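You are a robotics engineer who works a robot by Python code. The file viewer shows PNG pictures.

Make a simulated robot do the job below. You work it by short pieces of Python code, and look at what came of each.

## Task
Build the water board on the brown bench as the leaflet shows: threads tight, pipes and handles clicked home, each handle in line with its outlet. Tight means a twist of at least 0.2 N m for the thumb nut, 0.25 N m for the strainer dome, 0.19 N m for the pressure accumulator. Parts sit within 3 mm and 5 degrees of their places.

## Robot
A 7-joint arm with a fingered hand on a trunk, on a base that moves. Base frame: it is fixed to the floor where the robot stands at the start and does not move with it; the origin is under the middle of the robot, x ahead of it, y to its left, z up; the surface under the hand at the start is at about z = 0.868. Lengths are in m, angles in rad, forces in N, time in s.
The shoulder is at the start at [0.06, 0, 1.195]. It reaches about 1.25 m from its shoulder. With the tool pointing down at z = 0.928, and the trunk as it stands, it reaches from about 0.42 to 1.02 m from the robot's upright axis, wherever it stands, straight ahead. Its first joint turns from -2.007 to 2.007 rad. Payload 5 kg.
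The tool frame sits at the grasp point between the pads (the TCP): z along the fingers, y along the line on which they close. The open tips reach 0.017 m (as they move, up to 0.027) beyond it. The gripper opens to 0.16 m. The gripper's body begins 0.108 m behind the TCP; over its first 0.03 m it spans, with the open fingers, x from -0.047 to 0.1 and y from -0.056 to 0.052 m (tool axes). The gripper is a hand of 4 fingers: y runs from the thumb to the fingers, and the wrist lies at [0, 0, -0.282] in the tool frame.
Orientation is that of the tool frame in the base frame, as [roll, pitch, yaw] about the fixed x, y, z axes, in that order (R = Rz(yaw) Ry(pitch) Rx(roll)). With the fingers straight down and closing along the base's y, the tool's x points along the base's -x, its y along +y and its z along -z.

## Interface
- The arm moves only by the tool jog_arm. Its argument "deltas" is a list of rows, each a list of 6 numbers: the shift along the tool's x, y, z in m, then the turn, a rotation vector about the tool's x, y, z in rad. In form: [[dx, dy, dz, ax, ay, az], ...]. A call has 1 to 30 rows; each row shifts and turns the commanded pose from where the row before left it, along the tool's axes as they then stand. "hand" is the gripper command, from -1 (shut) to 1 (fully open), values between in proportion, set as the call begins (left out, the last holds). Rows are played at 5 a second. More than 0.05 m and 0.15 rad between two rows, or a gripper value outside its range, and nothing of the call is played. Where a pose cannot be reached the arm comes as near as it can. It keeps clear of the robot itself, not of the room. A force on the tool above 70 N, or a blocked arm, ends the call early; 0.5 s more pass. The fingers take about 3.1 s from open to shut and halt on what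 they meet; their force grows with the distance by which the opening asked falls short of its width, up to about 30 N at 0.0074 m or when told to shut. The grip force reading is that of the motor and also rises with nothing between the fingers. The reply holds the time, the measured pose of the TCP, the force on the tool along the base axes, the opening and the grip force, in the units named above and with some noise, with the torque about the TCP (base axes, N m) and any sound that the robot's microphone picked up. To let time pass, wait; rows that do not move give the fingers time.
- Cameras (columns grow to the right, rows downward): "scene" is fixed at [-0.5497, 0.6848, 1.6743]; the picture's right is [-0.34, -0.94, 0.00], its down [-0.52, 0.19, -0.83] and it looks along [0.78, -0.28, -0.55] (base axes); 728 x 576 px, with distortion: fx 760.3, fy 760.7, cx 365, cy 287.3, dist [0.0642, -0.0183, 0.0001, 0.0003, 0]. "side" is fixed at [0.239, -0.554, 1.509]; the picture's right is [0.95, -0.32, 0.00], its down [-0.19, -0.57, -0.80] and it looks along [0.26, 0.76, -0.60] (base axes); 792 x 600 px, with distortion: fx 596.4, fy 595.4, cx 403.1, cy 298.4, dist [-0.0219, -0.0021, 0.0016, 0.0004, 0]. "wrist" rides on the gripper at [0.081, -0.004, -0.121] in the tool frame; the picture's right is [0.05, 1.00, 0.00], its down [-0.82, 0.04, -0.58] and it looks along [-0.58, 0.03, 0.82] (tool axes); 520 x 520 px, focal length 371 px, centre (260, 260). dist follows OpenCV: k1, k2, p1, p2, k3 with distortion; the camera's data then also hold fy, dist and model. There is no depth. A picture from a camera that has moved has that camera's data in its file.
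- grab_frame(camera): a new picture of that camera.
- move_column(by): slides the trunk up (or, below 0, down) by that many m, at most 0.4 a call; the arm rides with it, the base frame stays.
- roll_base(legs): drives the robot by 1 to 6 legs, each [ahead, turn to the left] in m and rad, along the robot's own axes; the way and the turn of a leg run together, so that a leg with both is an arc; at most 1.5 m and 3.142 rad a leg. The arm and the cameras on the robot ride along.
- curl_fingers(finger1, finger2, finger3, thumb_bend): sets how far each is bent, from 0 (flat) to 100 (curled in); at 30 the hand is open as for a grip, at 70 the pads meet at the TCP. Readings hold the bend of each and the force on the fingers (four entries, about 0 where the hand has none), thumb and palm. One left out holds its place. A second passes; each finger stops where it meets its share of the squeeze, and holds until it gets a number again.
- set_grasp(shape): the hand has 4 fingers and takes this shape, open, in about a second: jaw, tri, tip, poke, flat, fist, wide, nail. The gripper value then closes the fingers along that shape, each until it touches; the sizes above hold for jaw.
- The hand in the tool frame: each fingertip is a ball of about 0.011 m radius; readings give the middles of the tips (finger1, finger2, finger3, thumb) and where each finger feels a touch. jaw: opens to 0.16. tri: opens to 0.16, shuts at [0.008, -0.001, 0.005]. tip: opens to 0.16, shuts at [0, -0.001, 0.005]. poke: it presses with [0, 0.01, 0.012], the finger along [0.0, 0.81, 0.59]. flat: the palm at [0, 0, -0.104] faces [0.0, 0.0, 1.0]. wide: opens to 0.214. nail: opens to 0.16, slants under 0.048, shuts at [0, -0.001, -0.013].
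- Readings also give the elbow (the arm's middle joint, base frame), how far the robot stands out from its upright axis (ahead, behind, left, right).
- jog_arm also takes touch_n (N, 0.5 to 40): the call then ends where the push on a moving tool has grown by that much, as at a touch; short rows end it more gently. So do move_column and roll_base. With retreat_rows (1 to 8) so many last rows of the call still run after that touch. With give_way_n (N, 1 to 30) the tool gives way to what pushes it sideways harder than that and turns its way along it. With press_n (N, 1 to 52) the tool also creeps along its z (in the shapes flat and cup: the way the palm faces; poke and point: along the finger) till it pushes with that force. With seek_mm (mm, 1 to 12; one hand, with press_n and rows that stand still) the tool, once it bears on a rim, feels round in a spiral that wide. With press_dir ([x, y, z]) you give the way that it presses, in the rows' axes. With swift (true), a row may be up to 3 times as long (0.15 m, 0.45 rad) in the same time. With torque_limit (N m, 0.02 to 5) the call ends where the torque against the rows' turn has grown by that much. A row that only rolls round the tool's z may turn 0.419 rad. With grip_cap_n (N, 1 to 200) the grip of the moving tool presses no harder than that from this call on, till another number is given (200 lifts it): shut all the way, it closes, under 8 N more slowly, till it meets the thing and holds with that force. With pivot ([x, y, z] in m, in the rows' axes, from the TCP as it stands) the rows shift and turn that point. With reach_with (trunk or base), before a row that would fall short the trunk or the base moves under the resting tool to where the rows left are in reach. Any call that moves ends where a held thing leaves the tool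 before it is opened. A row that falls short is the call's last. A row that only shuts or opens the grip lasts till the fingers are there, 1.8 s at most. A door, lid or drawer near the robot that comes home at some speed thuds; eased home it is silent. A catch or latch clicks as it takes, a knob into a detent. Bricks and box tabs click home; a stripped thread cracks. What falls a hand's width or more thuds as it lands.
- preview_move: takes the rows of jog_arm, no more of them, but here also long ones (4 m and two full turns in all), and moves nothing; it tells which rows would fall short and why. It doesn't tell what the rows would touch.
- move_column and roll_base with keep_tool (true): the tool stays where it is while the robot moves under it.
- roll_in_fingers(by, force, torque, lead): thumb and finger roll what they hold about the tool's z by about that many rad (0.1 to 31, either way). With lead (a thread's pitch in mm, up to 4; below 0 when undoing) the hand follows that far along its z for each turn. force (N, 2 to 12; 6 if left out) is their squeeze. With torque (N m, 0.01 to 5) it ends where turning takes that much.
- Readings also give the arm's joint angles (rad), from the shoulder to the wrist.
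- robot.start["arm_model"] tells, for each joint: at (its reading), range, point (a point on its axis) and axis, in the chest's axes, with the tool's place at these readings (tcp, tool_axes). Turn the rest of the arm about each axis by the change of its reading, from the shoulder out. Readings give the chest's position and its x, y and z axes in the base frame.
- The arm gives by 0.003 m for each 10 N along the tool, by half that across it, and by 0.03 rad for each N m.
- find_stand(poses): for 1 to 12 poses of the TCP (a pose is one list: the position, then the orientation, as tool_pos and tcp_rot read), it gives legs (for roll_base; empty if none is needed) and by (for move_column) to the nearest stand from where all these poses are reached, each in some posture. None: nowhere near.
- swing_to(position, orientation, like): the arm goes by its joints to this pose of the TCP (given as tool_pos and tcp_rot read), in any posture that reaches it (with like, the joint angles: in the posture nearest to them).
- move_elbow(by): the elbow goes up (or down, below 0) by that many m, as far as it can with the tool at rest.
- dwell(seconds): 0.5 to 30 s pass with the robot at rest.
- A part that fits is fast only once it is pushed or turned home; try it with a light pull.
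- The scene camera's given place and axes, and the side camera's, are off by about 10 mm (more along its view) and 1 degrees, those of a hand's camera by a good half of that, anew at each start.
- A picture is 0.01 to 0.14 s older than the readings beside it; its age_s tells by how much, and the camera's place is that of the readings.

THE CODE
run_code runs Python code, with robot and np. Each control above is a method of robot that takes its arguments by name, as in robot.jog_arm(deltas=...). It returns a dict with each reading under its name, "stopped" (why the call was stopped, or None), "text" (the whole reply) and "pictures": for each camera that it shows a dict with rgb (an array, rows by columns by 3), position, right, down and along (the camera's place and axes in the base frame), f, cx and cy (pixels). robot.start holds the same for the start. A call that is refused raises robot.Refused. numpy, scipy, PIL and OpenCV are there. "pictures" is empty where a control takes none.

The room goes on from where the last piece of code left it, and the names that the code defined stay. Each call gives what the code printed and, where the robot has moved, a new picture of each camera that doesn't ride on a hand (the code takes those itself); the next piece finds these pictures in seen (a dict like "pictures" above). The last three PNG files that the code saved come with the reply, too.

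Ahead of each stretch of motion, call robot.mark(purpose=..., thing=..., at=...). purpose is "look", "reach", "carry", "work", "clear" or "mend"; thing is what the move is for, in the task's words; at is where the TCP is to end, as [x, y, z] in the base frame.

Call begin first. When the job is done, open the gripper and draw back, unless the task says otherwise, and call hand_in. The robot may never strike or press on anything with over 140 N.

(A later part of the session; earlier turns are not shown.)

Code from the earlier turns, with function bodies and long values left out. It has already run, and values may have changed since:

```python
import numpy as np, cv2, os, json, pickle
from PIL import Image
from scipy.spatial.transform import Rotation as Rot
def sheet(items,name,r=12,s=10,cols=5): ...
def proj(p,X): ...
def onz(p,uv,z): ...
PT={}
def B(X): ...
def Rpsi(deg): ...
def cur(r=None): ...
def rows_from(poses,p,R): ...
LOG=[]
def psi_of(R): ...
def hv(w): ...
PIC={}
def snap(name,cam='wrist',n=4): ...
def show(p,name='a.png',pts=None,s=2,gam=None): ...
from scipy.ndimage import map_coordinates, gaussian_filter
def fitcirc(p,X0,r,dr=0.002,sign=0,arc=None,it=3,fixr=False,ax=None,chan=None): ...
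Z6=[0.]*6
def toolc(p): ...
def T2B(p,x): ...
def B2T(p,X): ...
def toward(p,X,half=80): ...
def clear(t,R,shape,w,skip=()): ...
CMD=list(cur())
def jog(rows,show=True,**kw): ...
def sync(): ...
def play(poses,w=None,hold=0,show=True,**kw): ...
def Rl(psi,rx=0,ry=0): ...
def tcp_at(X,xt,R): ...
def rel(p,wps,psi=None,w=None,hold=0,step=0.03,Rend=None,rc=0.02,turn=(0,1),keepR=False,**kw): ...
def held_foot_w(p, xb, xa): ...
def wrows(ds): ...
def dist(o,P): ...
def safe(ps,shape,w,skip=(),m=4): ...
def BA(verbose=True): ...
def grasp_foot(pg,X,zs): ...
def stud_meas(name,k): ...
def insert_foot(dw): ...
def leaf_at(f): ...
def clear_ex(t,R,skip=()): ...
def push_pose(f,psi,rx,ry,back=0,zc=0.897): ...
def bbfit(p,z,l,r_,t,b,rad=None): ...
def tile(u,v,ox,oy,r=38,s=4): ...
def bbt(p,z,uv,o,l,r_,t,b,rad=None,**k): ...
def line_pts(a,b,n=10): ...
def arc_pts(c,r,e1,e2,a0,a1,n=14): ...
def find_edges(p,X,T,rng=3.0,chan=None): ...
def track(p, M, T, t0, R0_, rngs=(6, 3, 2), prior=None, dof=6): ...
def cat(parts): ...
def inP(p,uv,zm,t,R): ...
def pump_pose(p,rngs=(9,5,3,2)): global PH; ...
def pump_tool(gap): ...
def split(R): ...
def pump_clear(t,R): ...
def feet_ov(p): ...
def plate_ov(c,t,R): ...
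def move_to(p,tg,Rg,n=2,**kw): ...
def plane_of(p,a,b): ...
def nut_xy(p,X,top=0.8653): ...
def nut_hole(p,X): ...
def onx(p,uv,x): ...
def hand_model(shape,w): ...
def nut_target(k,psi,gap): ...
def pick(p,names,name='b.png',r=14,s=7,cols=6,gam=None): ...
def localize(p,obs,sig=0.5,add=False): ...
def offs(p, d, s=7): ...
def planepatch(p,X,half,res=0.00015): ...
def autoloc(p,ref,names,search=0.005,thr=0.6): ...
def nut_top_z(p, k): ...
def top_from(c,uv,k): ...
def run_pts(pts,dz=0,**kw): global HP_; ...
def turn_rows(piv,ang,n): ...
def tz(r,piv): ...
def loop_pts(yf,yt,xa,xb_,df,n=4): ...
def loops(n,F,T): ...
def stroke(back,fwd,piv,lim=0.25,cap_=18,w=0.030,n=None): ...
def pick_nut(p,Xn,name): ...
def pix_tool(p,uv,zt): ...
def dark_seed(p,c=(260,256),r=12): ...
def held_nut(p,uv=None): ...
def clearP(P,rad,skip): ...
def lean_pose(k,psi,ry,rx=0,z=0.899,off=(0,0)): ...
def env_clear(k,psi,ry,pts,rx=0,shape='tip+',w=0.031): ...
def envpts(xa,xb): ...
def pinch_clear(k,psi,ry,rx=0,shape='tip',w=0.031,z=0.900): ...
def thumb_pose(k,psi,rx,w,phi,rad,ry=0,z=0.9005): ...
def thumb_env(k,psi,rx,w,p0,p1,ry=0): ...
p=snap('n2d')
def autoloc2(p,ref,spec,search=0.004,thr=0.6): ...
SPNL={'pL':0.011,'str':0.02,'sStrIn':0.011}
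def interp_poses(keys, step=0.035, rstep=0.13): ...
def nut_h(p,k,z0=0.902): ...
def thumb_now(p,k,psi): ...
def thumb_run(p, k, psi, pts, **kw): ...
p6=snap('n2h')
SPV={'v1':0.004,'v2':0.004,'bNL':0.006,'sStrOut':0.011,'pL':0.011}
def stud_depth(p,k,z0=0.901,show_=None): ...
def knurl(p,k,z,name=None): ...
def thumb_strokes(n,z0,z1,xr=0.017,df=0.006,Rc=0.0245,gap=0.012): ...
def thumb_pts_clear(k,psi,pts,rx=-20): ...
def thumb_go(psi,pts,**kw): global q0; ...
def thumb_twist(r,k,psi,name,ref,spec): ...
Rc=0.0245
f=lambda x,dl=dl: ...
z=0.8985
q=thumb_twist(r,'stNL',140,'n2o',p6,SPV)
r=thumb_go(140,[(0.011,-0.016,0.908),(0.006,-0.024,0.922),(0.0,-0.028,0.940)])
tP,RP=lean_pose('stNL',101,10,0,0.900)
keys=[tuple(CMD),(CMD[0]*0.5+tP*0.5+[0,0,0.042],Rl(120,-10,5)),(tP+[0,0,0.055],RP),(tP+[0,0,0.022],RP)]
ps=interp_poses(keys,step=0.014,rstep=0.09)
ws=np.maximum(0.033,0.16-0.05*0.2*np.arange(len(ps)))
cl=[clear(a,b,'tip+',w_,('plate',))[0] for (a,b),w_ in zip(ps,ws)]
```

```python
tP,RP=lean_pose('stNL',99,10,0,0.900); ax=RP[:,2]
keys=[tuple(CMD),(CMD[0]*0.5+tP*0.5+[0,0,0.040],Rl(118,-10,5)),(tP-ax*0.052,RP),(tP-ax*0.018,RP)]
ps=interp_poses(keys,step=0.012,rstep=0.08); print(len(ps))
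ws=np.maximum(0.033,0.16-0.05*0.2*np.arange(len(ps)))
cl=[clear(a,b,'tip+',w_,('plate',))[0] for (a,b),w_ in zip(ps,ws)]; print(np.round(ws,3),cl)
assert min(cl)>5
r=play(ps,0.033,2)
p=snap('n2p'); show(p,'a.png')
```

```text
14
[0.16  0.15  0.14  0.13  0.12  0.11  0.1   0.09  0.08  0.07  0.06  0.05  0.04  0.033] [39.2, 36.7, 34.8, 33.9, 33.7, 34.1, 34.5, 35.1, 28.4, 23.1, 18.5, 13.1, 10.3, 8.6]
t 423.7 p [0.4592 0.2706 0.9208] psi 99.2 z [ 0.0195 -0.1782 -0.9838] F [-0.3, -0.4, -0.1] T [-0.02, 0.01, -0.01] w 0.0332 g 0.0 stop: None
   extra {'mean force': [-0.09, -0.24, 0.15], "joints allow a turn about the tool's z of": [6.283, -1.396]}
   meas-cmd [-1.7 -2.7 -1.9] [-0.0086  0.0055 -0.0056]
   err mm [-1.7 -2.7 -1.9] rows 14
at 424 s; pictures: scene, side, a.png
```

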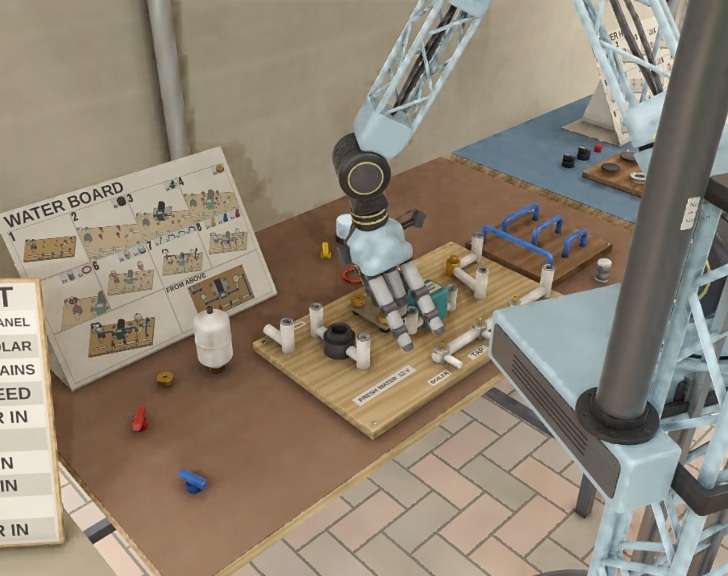

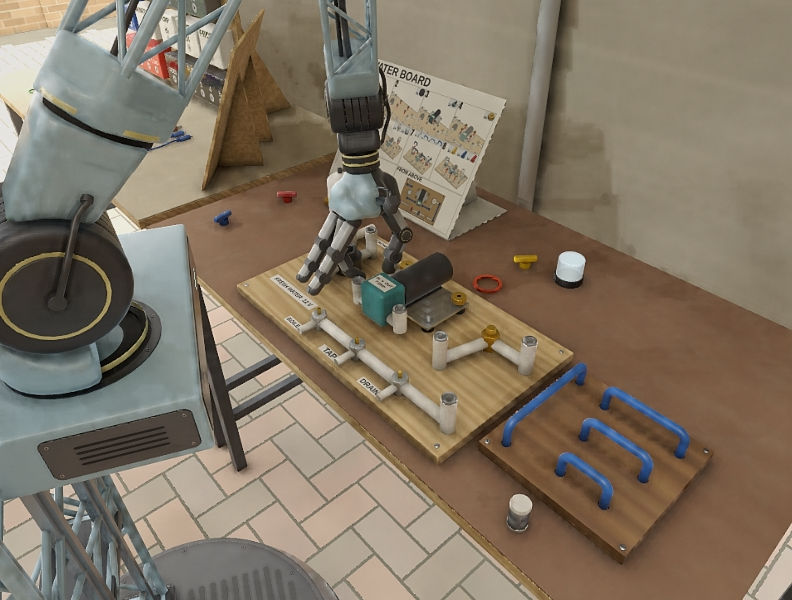

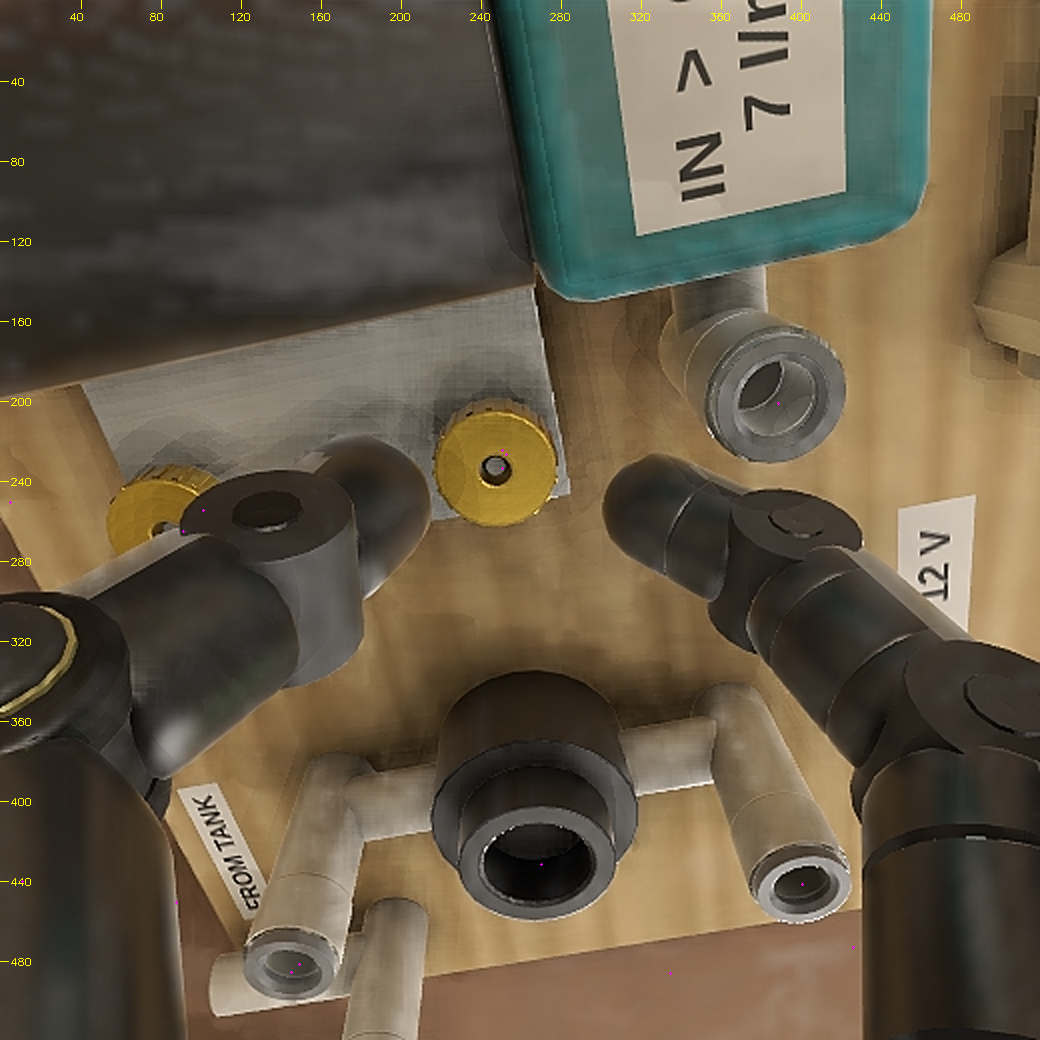

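```python
def loc_nut(p,k,ref,spec,uv=None):
    ob=autoloc2(p,ref,spec,search=0.006)
    g=cv2.GaussianBlur(p['rgb'][...,0].astype(np.float32),(0,0),3); c=np.round(proj(p,np.r_[PT[k][:2],0.8983])).astype(int); r=10
    sub=g[c[1]-r:c[1]+r+1,c[0]-r:c[0]+r+1]; j=np.unravel_index(sub.argmin(),sub.shape); X0=onz(p,(c[0]-r+j[1],c[1]-r+j[0]),0.8983)
    Xh,rr,res,E=fitcirc(p,X0,0.0032,dr=0.0022,chan=(1,0.5,-1.2),it=5,fixr=True)
    Xr,r2,res2,E2=fitcirc(p,np.r_[Xh[:2],0.8987],0.0127,dr=0.0015,sign=0,it=3)
    print('nut-stud',np.round((Xh-PT[k])[:2]*1000,1),np.round((Xr-PT[k])[:2]*1000,1),round(r2*1000,1))
    return (Xh+Xr)/2,np.r_[E,E2]
Xn,E=loc_nut(p,'stNL',PIC['n2e'],SPNL)
PC=np.array([0,-0.001,0.005])
d=B2T(p,np.r_[Xn[:2],0.900])-PC; print(d*1000)
r=jog([[d[0]*0.4,d[1]*0.4,0.003,0,0,0],[d[0]*0.35,d[1]*0.35,0.004,0,0,0],[0,0,d[2]-0.0075,0,0,0]],touch_n=3)
p2=snap('n2q'); Xn,E=loc_nut(p2,'stNL',p,SPNL); print(B2T(p2,np.r_[Xn[:2],0.900])*1000); show(p2,'a.png',E)
```

```text
pL 0.64 [0.4 0. ]; str 0.92 [1. 2.]; sStrIn 0.41 [1.3 3.9]; extra [ 1.  -0.1  1.8  0.7  1.2 -1. ] res [-0.2  0.1  0.4 -0.2]
nut-stud [ 0.7 -0.4] [ 0.3 -0.5] 12.8
[-1.256  -4.8014 15.5639]
t 424.9 p [0.4633 0.2693 0.906 ] psi 99.2 z [ 0.0195 -0.1782 -0.9838] F [-0.9, 1.1, -0.1] T [0.0, -0.02, -0.01] w 0.0332 g 0.1 stop: None
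   extra {"joints allow a turn about the tool's z of": [6.283, -1.396]}
   meas-cmd [-0.9 -2.2 -1.2] [-0.0064  0.0041 -0.0042]
pL 0.52 [-0.9 -0.7]; str 0.97 [-0.6  0.3]; sStrIn 0.65 [-0.3  0.4]; extra [-0.4 -0.   0.3  0.2 -0.3  0.1] res [-0.2 -0.   0.1  0. ]
nut-stud [ 0.5 -0.4] [ 0.2 -0.5] 12.8
[-1.3409 -1.1686  5.625 ]
at 425 s; pictures: scene, side, a.png
```

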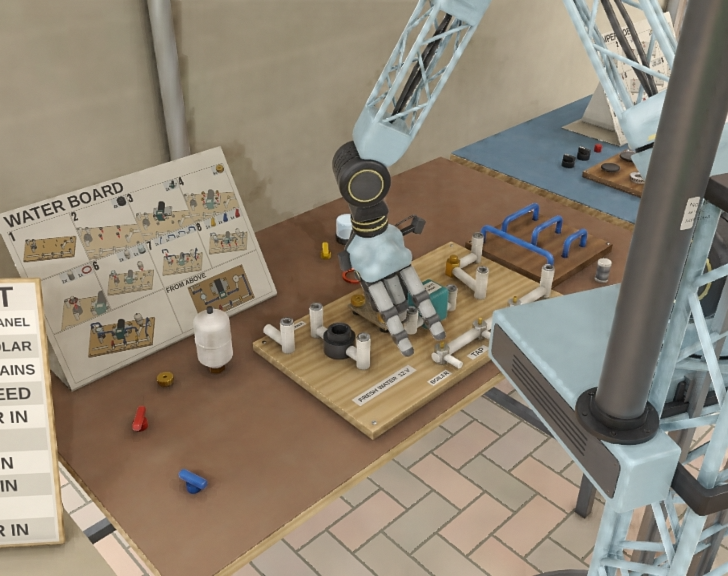

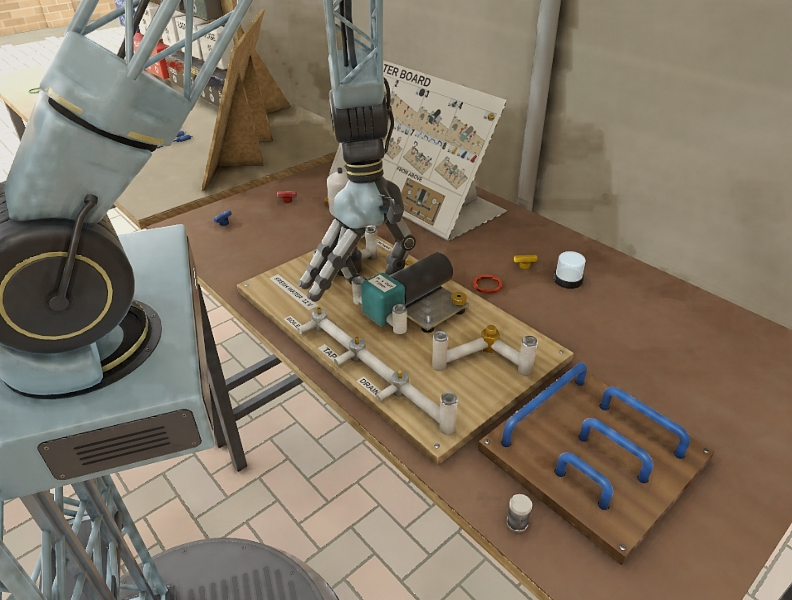

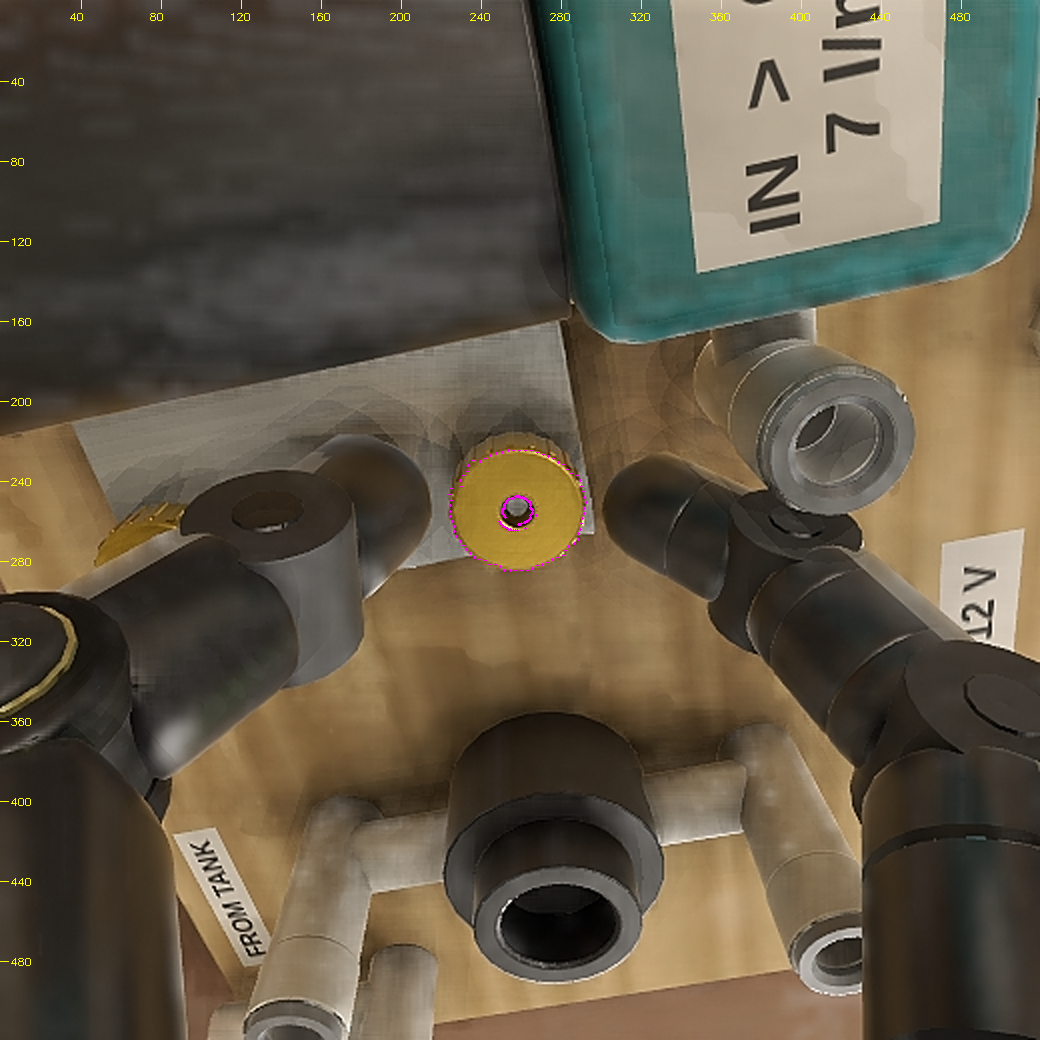

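```python
robot.mark(purpose='work',thing='thumb nut',at=[*map(float,PT['stNL'][:2]),0.905])
def vturn_rows(piv,ang,n):
    # turn about the upright through piv (tool frame); +ang is clockwise from above
    a=CMD[1].T@np.array([0,0,-1.0])*ang/n; Rs=Rot.from_rotvec(a).as_matrix(); piv=np.array(piv)
    return [np.r_[piv-Rs@piv,a]]*n
def tzv(r,piv):
    t,R=cur(r); F=np.array(r.get('mean force',r['wrist_force'])); return (np.array(r['ft_torque'])-np.cross(R@np.array(piv),F))[2]
def vstroke(back,fwd,piv,lim=0.27,cap_=24,w=0.030,pre=None,n=None):
    if back: r=jog([Z6]*2+vturn_rows(piv,-back,max(2,int(np.ceil(back/0.13)))),hand=hv(w))
    r=jog(([pre] if pre is not None else [Z6])+[Z6]*3,hand=-1,grip_cap_n=cap_)
    t0=tzv(r,piv); ps0=psi_of(cur()[1])
    r=jog(vturn_rows(piv,fwd,n or int(np.ceil(fwd/0.05))),torque_limit=lim)
    print('STROKE tz0 %.3f tz %.3f turned %.1f'%(t0,tzv(r,piv),ps0-psi_of(cur()[1])),r['stopped'],r['finger forces'])
    return r
r=vstroke(0,0.28,PC,pre=[-0.001,0,0.001,0,0,0])
```

```text
t 426.2 p [0.4626 0.2708 0.905 ] psi 99.2 z [ 0.0195 -0.1782 -0.9838] F [-0.8, -0.1, 1.2] T [-0.01, 0.01, 0.01] w 0.0164 g 24.2 stop: None
   extra {'mean force': [-0.07, -0.01, 0.87], 'touch': [None, [-0.0002, 0.0107, 0.0045], None, [0.0005, -0.0132, 0.0048]], "joints allow a turn about the tool's z of": [6.283, -1.396]}
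   meas-cmd [-1.3 -0.9 -0.7] [-0.0048  0.0031 -0.0032]
t 427.7 p [0.4629 0.271  0.905 ] psi 83.2 z [-0.027  -0.18   -0.9833] F [-0.1, -1.7, 3.0] T [0.0, -0.04, 0.16] w 0.0168 g 23.9 stop: None
   extra {'touch': [None, [-0.0015, 0.0107, 0.0058], None, [0.0006, -0.013, 0.0047]], "joints allow a turn about the tool's z of": [6.283, -1.745]}
   meas-cmd [-0.9 -0.8 -0.5] [ 0.0002  0.0053 -0.0014]
STROKE tz0 0.010 tz 0.162 turned 16.1 None [0.1, 21.8, 0.0, 0.0, 21.6, 0.0]
at 428 s; pictures: scene, side
```

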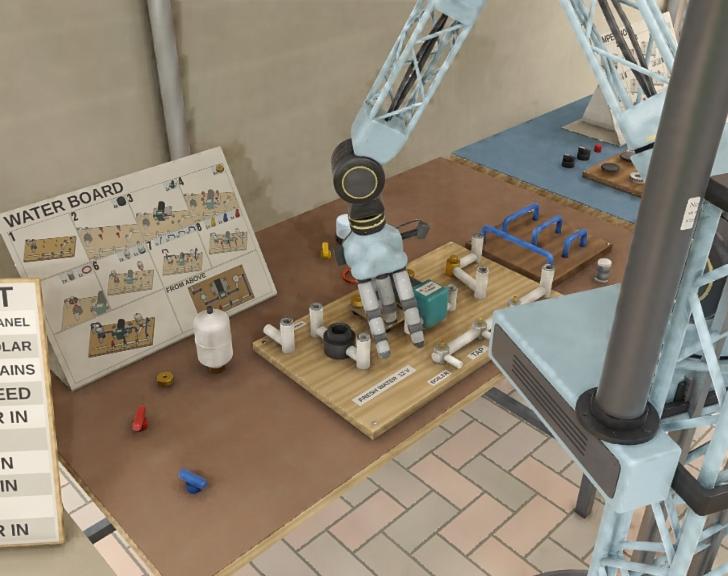

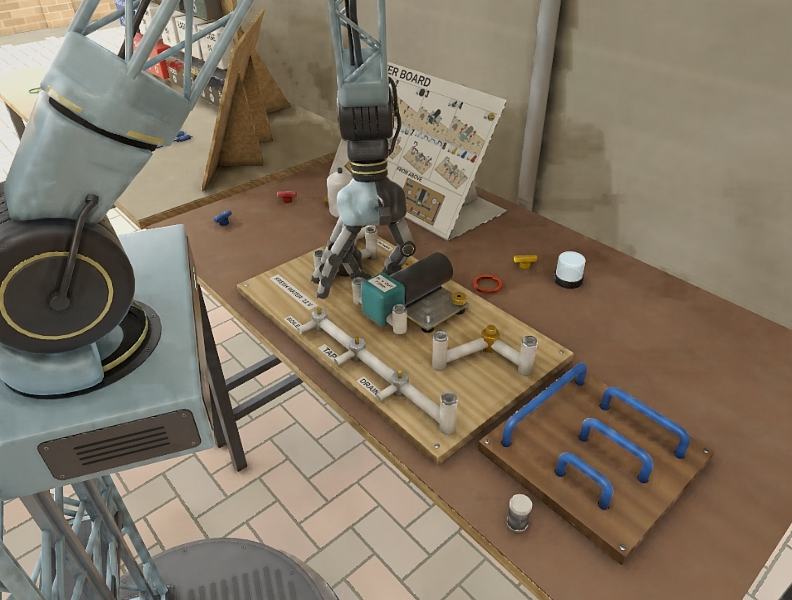

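```python
for i in range(3):
    r=vstroke(0.31,0.31,PC,lim=0.28)
    if tzv(r,PC)>0.255 or r['stopped']: break
p=snap('n2r'); show(p,'a.png')
```

```text
t 430.1 p [0.463  0.2708 0.9048] psi 100.6 z [ 0.0334 -0.1819 -0.9828] F [1.2, -1.2, 2.1] T [0.02, -0.04, -0.02] w 0.0295 g 0.1 stop: None
   extra {"joints allow a turn about the tool's z of": [6.283, -1.396]}
   meas-cmd [-0.3 -0.5 -0.6] [0.0039 0.007  0.0059]
t 431.8 p [0.4628 0.2709 0.9047] psi 100.5 z [ 0.0281 -0.1809 -0.9831] F [0.7, 0.2, 2.4] T [0.03, -0.05, -0.01] w 0.0131 g 24.2 stop: None
   extra {'mean force': [0.86, 0.23, 3.12], 'touch': [None, [0.0001, 0.0116, 0.0063], None, [-0.0007, -0.0122, 0.0048]], "joints allow a turn about the tool's z of": [6.283, -1.396]}
   meas-cmd [-0.4 -0.3 -0.6] [-0.0021  0.0032  0.0044]
t 433.8 p [0.4634 0.2702 0.9045] psi 83.5 z [-0.0253 -0.1833 -0.9827] F [0.7, -1.9, 2.5] T [0.0, -0.06, 0.14] w 0.013 g 24.1 stop: None
   extra {'touch': [None, [-0.0001, 0.0107, 0.006], None, [-0.0004, -0.0115, 0.0054]], "joints allow a turn about the tool's z of": [6.283, -1.745]}
   meas-cmd [ 0.  -1.2 -0.6] [ 0.0018  0.0045 -0.0095]
STROKE tz0 -0.011 tz 0.141 turned 17.0 None [0.0, 22.3, 0.0, 0.1, 23.2, 0.0]
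t 436.3 p [0.4617 0.2711 0.9059] psi 100.9 z [ 0.0298 -0.1826 -0.9827] F [0.9, -0.2, 1.9] T [-0.05, -0.09, -0.04] w 0.029 g 0.1 stop: None
   extra {"joints allow a turn about the tool's z of": [6.283, -1.396]}
   meas-cmd [-1.4  0.3  0.9] [-0.0007  0.0033 -0.0012]
t 438.2 p [0.4629 0.2718 0.9043] psi 100.6 z [ 0.0301 -0.1805 -0.9831] F [1.3, -0.2, -1.3] T [-0.02, -0.04, -0.12] w 0.0152 g 24.0 stop: None
   extra {'mean force': [0.73, -0.13, 0.42], 'touch': [None, [0.001, 0.0129, 0.006], None, [-0.0023, -0.0132, 0.0049]], "joints allow a turn about the tool's z of": [6.283, -1.396]}
   meas-cmd [ 0.1  0.9 -0.9] [0.0002 0.0005 0.006 ]
t 439.9 p [0.4626 0.2714 0.9104] psi 83.5 z [-0.0204 -0.1828 -0.9829] F [-1.3, -1.8, 18.1] T [-0.08, -0.17, 0.19] w 0.0131 g 23.9 stop: None
   extra {'touch': [None, [-0.0047, 0.0113, 0.017], None, [-0.0024, -0.0114, 0.0132]], "joints allow a turn about the tool's z of": [6.283, -1.745]}
   meas-cmd [-0.5 -0.   5.4] [ 0.0063  0.0014 -0.0063]
STROKE tz0 -0.120 tz 0.193 turned 17.1 None [0.0, 19.3, 0.0, 0.1, 54.2, 0.1]
t 442.4 p [0.4619 0.2698 0.905 ] psi 100.7 z [ 0.0257 -0.1813 -0.9831] F [0.9, -0.7, 1.4] T [0.03, -0.01, 0.01] w 0.0295 g 0.0 stop: None
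   extra {"joints allow a turn about the tool's z of": [6.283, -1.396]}
   meas-cmd [-0.8 -1.3 -1.3] [-0.0059  0.      0.0031]
t 444.1 p [0.4621 0.2698 0.9048] psi 100.4 z [ 0.0252 -0.1834 -0.9827] F [0.0, -0.4, 0.6] T [-0.01, -0.05, -0.15] w 0.0151 g 24.1 stop: None
   extra {'mean force': [0.12, -0.42, 0.39], 'touch': [None, [0.0006, 0.0109, 0.0057], None, [-0.0018, -0.014, 0.0047]], "joints allow a turn about the tool's z of": [6.283, -1.396]}
   meas-cmd [-0.4 -1.  -1.2] [-0.0054  0.002   0.0073]
t 446.1 p [0.4624 0.2696 0.9055] psi 83.4 z [-0.0296 -0.1738 -0.9843] F [1.8, 0.2, 3.2] T [-0.01, -0.12, 0.14] w 0.014 g 23.8 stop: None
   extra {'touch': [None, [-0.0001, 0.0116, 0.0059], None, [-0.0001, -0.0121, 0.0059]], "joints allow a turn about the tool's z of": [6.283, -1.745]}
   meas-cmd [-0.3 -1.2 -0.2] [-0.0027 -0.0074 -0.0074]
STROKE tz0 -0.150 tz 0.138 turned 17.0 None [0.1, 21.0, 0.0, 0.1, 23.3, 0.0]
at 446 s; pictures: scene, side, a.png
```

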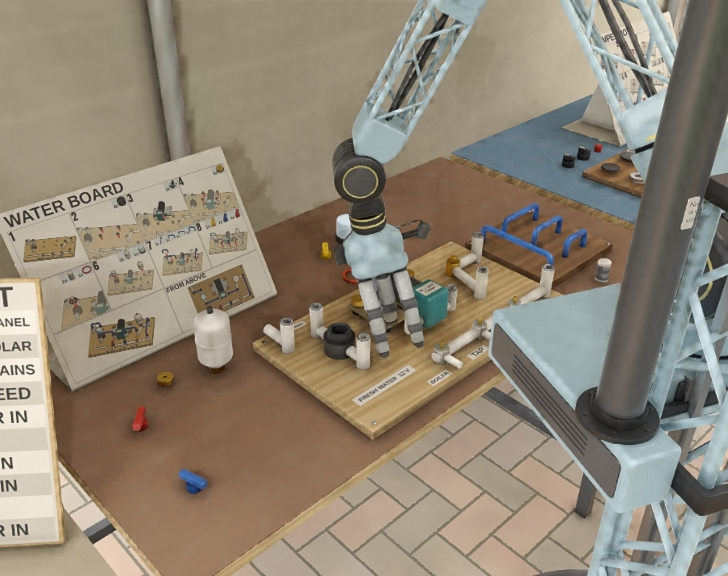

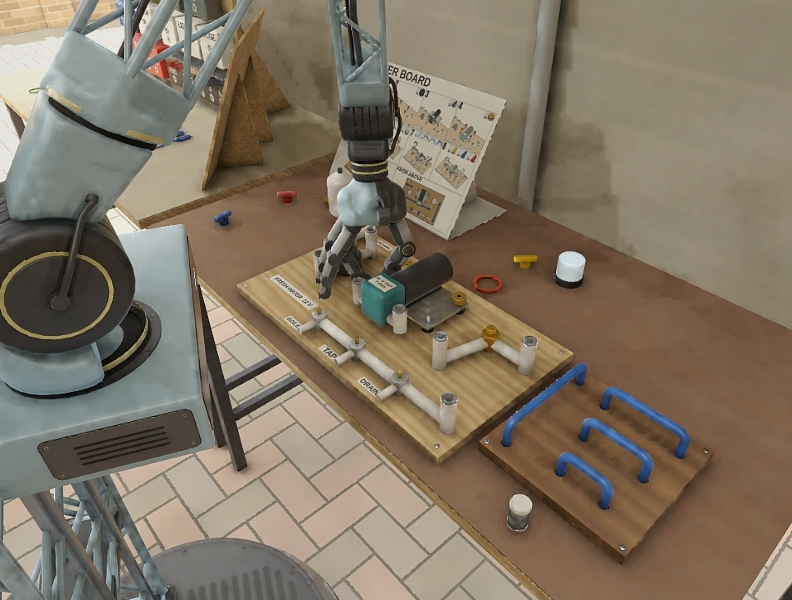

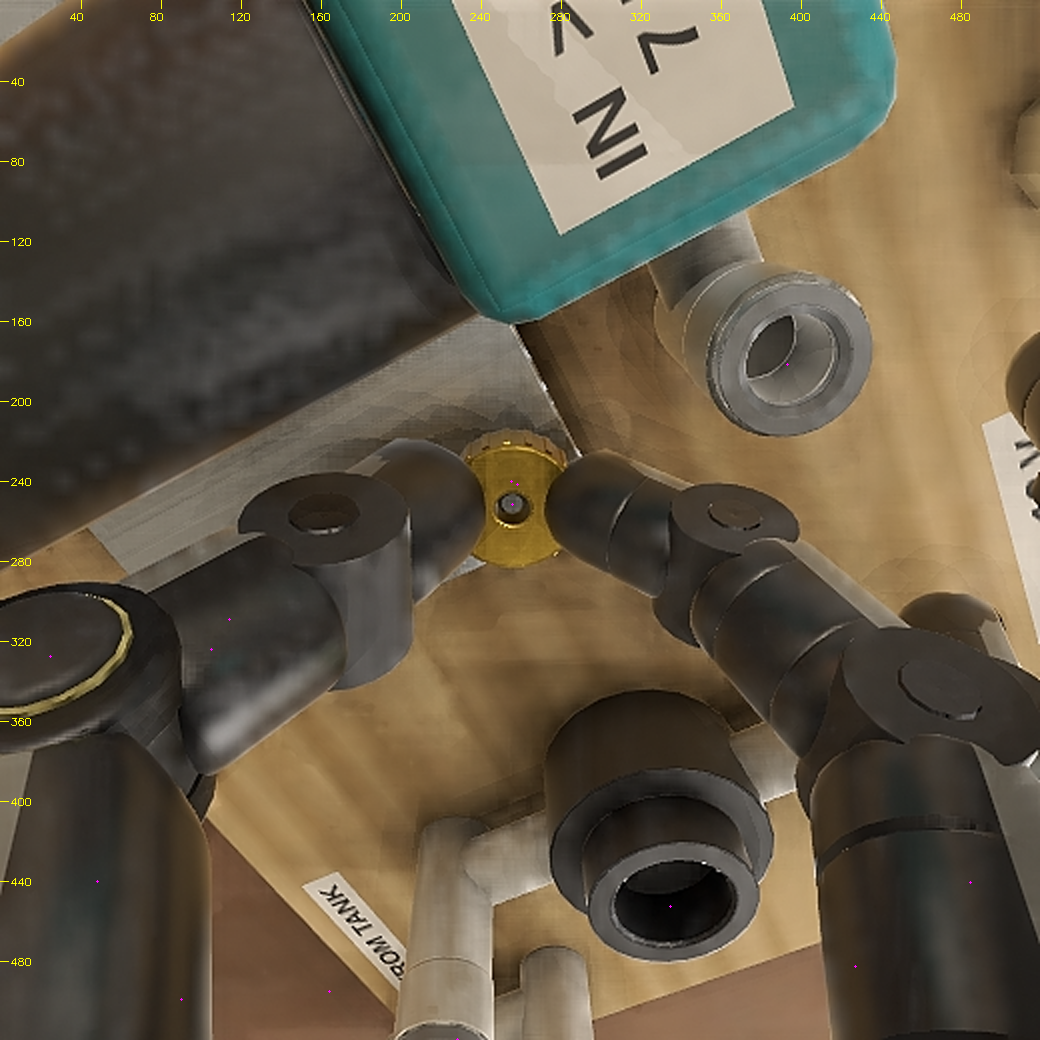

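```python
for l in LOG[-13:]:
    print(l['time'],l['gripper_width'],l['grip_force'],l['bend'],np.round(np.array(l['fingertips'])[[1,3]]*1000,1).tolist())
for l in LOG:
    if l['time'] in (277.9,291.3,296.3,303.3,349.0,355.6): print(l['time'],l['gripper_width'],l['grip_force'],l['bend'],np.round(np.array(l['fingertips'])[[1,3]]*1000,1).tolist())
pss=range(73,115,2); print('      ',' '.join('%4d'%a for a in pss))
for ry in range(-4,29,4):
    row=[pinch_clear('stNL',a,ry,w=0.020) for a in pss]; print('ry%4d'%ry,' '.join('%4.0f'%v[0] for v in row), row[0][1],row[3][1],row[-3][1])
sheet([(k,PIC[k],(258,250)) for k in ('n4y','n3k','n2r')],'a.png',r=50,s=4,cols=3)
```

```text
423.7 0.0332 0.0 [4.0, 62.0, 6.0, 62.0] [[0.4, 26.0, 5.3], [0.8, -28.9, 4.3]]
424.9 0.0332 0.1 [1.0, 62.0, 4.0, 62.0] [[0.4, 26.0, 5.3], [0.8, -28.9, 4.3]]
426.2 0.0164 24.2 [7.0, 68.0, 11.0, 66.0] [[0.4, 16.0, 4.9], [0.1, -19.8, 2.5]]
427.7 0.0168 23.9 [24.0, 68.0, 19.0, 66.0] [[0.4, 16.0, 4.9], [0.1, -19.8, 2.5]]
430.1 0.0295 0.1 [2.0, 62.0, 2.0, 63.0] [[0.9, 26.5, 6.7], [-0.4, -28.1, 3.7]]
431.8 0.0131 24.2 [18.0, 68.0, 17.0, 66.0] [[-0.4, 15.4, 5.8], [-0.1, -17.7, 2.0]]
433.8 0.013 24.1 [28.0, 68.0, 27.0, 66.0] [[-0.4, 15.4, 5.8], [-0.1, -17.7, 2.0]]
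436.3 0.029 0.1 [2.0, 62.0, 2.0, 63.0] [[0.1, 25.9, 7.0], [0.2, -28.8, 4.6]]
438.2 0.0152 24.0 [24.0, 68.0, 25.0, 66.0] [[0.1, 16.2, 4.9], [0.0, -19.3, 3.0]]
439.9 0.0131 23.9 [26.0, 69.0, 26.0, 68.0] [[0.0, 14.0, 5.4], [0.5, -11.7, 0.5]]
442.4 0.0295 0.0 [1.0, 62.0, 2.0, 62.0] [[0.1, 25.9, 6.2], [-0.6, -28.4, 3.6]]
444.1 0.0151 24.1 [18.0, 68.0, 19.0, 66.0] [[0.5, 15.5, 6.0], [0.7, -20.4, 2.9]]
446.1 0.014 23.8 [27.0, 68.0, 27.0, 66.0] [[-0.2, 15.1, 6.0], [-0.6, -19.3, 3.3]]
277.9 0.0212 17.9 [27.0, 66.0, 27.0, 64.0] [[0.1, 19.3, 5.8], [-0.3, -22.0, 2.7]]
291.3 0.0208 17.8 [19.0, 65.0, 27.0, 65.0] [[-0.7, 20.2, 5.6], [0.0, -20.4, 2.9]]
296.3 0.022 18.4 [17.0, 66.0, 18.0, 65.0] [[0.1, 19.5, 5.6], [-0.4, -21.3, 2.8]]
303.3 0.0218 17.9 [25.0, 66.0, 26.0, 65.0] [[0.1, 19.5, 5.6], [-0.4, -21.3, 2.8]]
349.0 0.0215 17.9 [22.0, 66.0, 22.0, 65.0] [[0.4, 18.5, 6.3], [-0.6, -22.0, 2.4]]
355.6 0.0212 18.3 [28.0, 67.0, 28.0, 65.0] [[0.3, 17.9, 4.8], [-0.6, -22.0, 2.4]]
         73   75   77   79   81   83   85   87   89   91   93   95   97   99  101  103  105  107  109  111  113
ry  -4   -8   -5   -1    1    2    4    5    6    7    5    3    2    0   -2   -3   -3   -4   -6   -7   -8  -10 sStrOut motor pL
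ry   0   -8   -5   -2    2    4    5    6    8    8    6    4    2    1    0   -0   -1   -2   -4   -5   -7   -8 sStrOut sStrOut pL
ry   4   -8   -5   -2    1    4    7    8   10    9    7    5    3    2    2    2    1   -1   -2   -4   -5   -6 sStrOut sStrOut pL
ry   8   -8   -7   -4   -0    4    6    9   11   10    8    6    5    4    4    4    2    1   -0   -2   -3   -4 sStrOut sStrOut pL
ry  12  -10  -10   -6   -3    1    4    7    9   11    9    8    6    5    5    5    4    2    1   -0   -2   -3 sStrOut sStrOut pL
ry  16  -13  -12   -9   -5   -2    0    3    6   10   11    9    8    7    7    6    5    4    2    1   -0   -2 sStrOut sStrOut pL
ry  20  -16  -14  -10   -7   -6   -4   -1    3    6    9   11   10    9    8    7    6    5    3    2    1   -0 sStrOut sStrOut pL
ry  24  -19  -15  -12  -10  -10   -7   -4   -0    2    4    7    9    9    9    8    7    6    4    3    2    0 sStrOut sStrOut pL
ry  28  -19  -16  -14  -14  -14  -10   -6   -4   -2    0    3    6    7    7    7    7    7    6    4    3    2 sStrOut sStrOut pL
at 446 s; pictures: a.png
```

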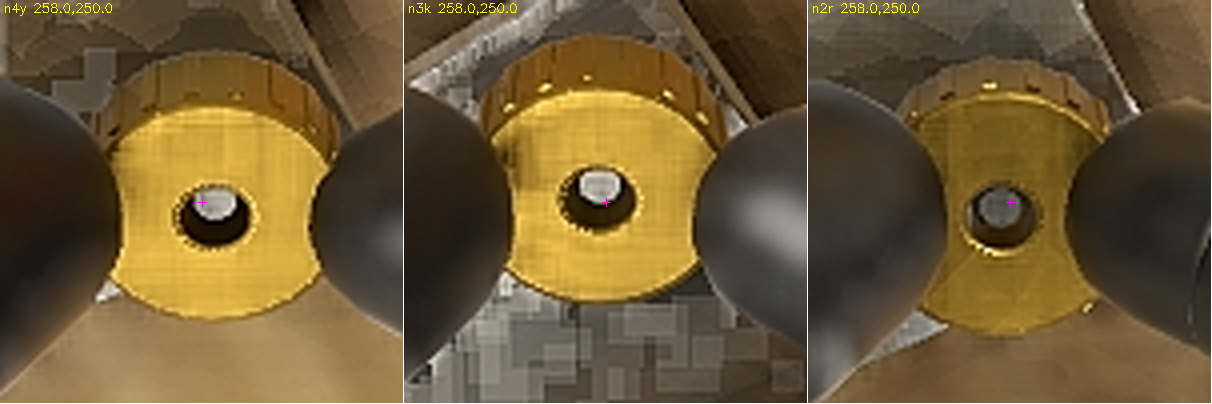

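```python
def cone_rows(a,b,n,shift=(0,0,0)):
    # a,b: (psi,ry) from and to; the pinch point stays (plus a shift in base axes)
    t,R=CMD; P=t+R@PC; dR=Rl(*a[:1],0,a[1]).T@R
    ps=[]
    for f in np.linspace(0,1,n+1)[1:]:
        Rn=Rl(a[0]+(b[0]-a[0])*f,0,a[1]+(b[1]-a[1])*f)@dR; ps.append((P+np.array(shift)*f-Rn@PC,Rn))
    return rows_from(ps,t,R)
def nut_axis_px(p,z=0.8983,c=(256,253)):
    g=cv2.GaussianBlur(p['rgb'][...,0].astype(np.float32),(0,0),3); r=10
    sub=g[c[1]-r:c[1]+r+1,c[0]-r:c[0]+r+1]; j=np.unravel_index(sub.argmin(),sub.shape); X0=onz(p,(c[0]-r+j[1],c[1]-r+j[0]),z)
    Xh,rr,res,E=fitcirc(p,X0,0.0032,dr=0.0022,chan=(1,0.5,-1.2),it=5,fixr=True)
    a=toward(p,Xh,0)[0]
    Xr,r2,res2,E2=fitcirc(p,np.r_[Xh[:2],z+0.0004],0.0127,dr=0.0012,sign=0,it=3,fixr=True,arc=(a+140,a+220))
    return Xh
def knurl2(p,KA,z=0.8987):
    Xh=nut_axis_px(p); th=np.radians(np.arange(-60,60,0.5)+KA); zz=np.linspace(z-0.0095,z+0.002,40)
    P=np.r_[Xh[:2],0]+np.stack([0.0131*np.cos(th)[None]+0*zz[:,None],0.0131*np.sin(th)[None]+0*zz[:,None],zz[:,None]+0*th[None]],-1)
    uv=proj(p,P); im=np.stack([map_coordinates(p['rgb'][...,c].astype(np.float32),[uv[...,1],uv[...,0]],order=3) for c in range(3)],-1)
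    return np.clip(im[::-1]*1.5,0,255).astype(np.uint8)
KA=94+180
ims=[knurl2(PIC['n2r'],KA)]
r=jog([Z6]*2+cone_rows((83.4,10),(106,19),4),hand=hv(0.029))
q=snap('n2s'); ims.append(knurl2(q,KA)); print(B2T(q,np.r_[nut_axis_px(q)[:2],0.900])*1000, r.get('touch'))
im=cv2.resize(np.vstack(ims),None,fx=4,fy=4,interpolation=cv2.INTER_CUBIC); Image.fromarray(im).save('b.png'); show(q,'a.png')
```

```text
t 449.2 p [0.4614 0.2702 0.9049] psi 105.5 z [ 0.0819 -0.3234 -0.9427] F [0.8, 0.4, 5.1] T [0.09, -0.2, 0.0] w 0.0299 g 0.0 stop: None
   extra {"joints allow a turn about the tool's z of": [6.283, -1.396]}
   meas-cmd [-0.7 -0.7 -0.5] [-0.003   0.0003  0.0006]
[ 0.0966 -2.2664  5.9362] None
at 449 s; pictures: scene, side, b.png, a.png
```

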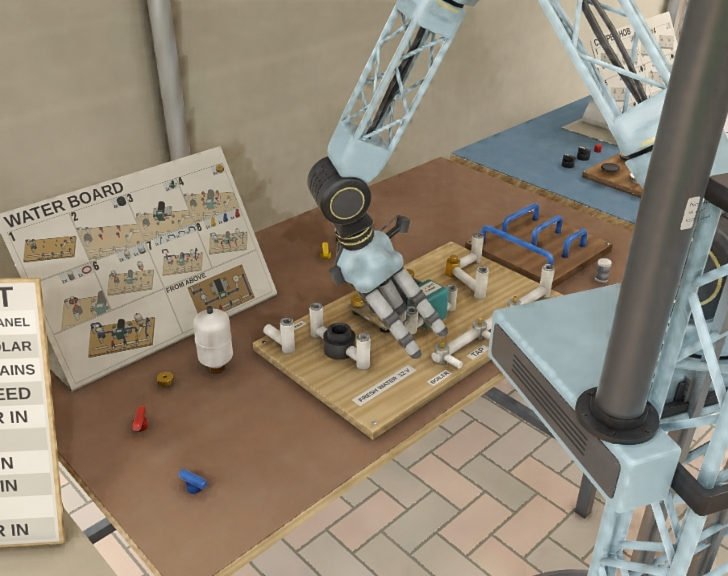

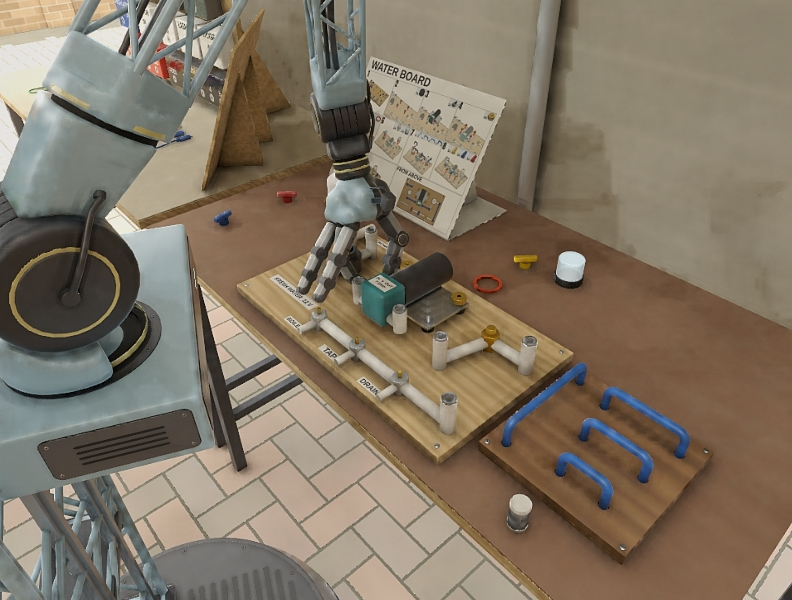

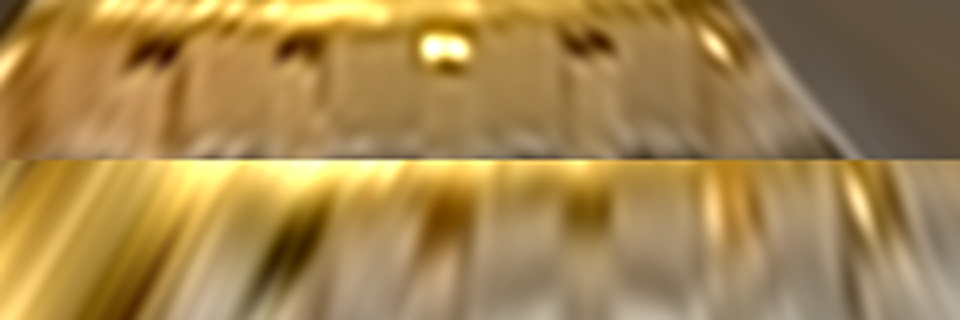

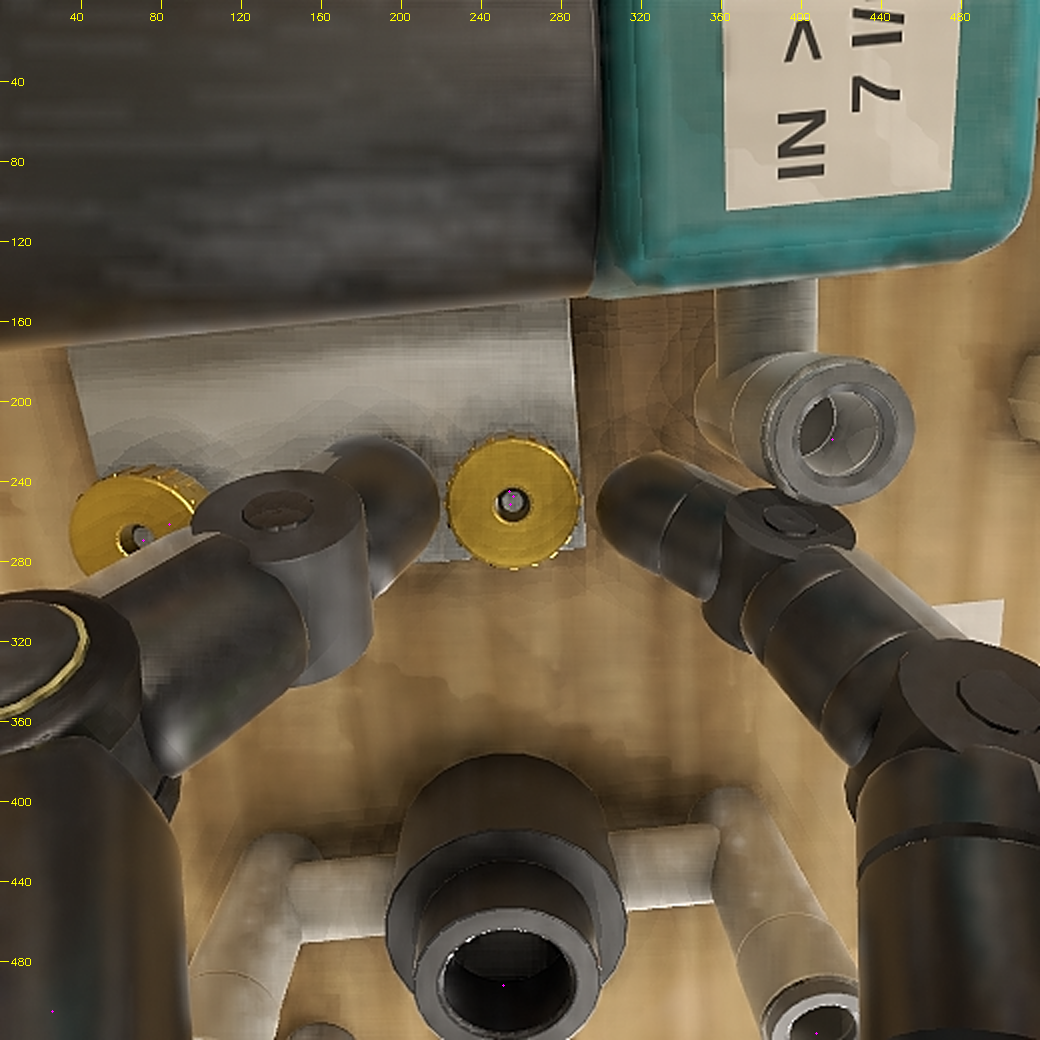

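```python
r=jog(wrows([np.array([0,0,0.0013])+CMD[1]@[0,-0.001,0]])+[Z6]*3,hand=-1,grip_cap_n=18)
print('tz',tzv(r,PC)); q1=snap('n2t')
r=jog(cone_rows((106,19),(93,11),4,(0,0,-0.0005)),torque_limit=0.28); print('tz',tzv(r,PC),r['finger forces']); q2=snap('n2u')
ims=[knurl2(PIC[k],KA) for k in ('n2r','n2s','n2t','n2u')]
im=cv2.resize(np.vstack(ims),None,fx=4,fy=4,interpolation=cv2.INTER_CUBIC); Image.fromarray(im).save('b.png')
sheet([(k,PIC[k],(258,250)) for k in ('n2t','n2u')],'a.png',r=50,s=5,cols=2)
```

```text
t 450.5 p [0.4615 0.2698 0.9064] psi 105.3 z [ 0.0783 -0.3253 -0.9424] F [0.4, -0.9, 1.2] T [-0.02, -0.03, -0.02] w 0.0176 g 17.8 stop: None
   extra {'mean force': [0.46, 0.15, 0.95], 'touch': [None, [0.0002, 0.0117, 0.0074], None, [-0.0012, -0.0139, 0.006]], "joints allow a turn about the tool's z of": [6.283, -1.396]}
   meas-cmd [-1.4 -1.2 -0.2] [-0.0062  0.0012  0.0033]
tz -0.020830309467118256
t 451.8 p [0.462  0.2703 0.9099] psi 92.6 z [ 0.0028 -0.2007 -0.9796] F [-0.8, -1.6, 12.9] T [-0.03, -0.13, 0.01] w 0.0154 g 15.8 stop: None
   extra {'touch': [None, [0.0017, 0.0112, 0.0144], None, [-0.0033, -0.0128, 0.0113]], "joints allow a turn about the tool's z of": [6.283, -1.571]}
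   meas-cmd [-0.9  0.   3.7] [ 0.002   0.0015 -0.    ]
tz 0.012387198409547197 [0.1, 10.0, 0.0, 0.1, 21.9, 0.1]
at 452 s; pictures: scene, side, b.png, a.png
```

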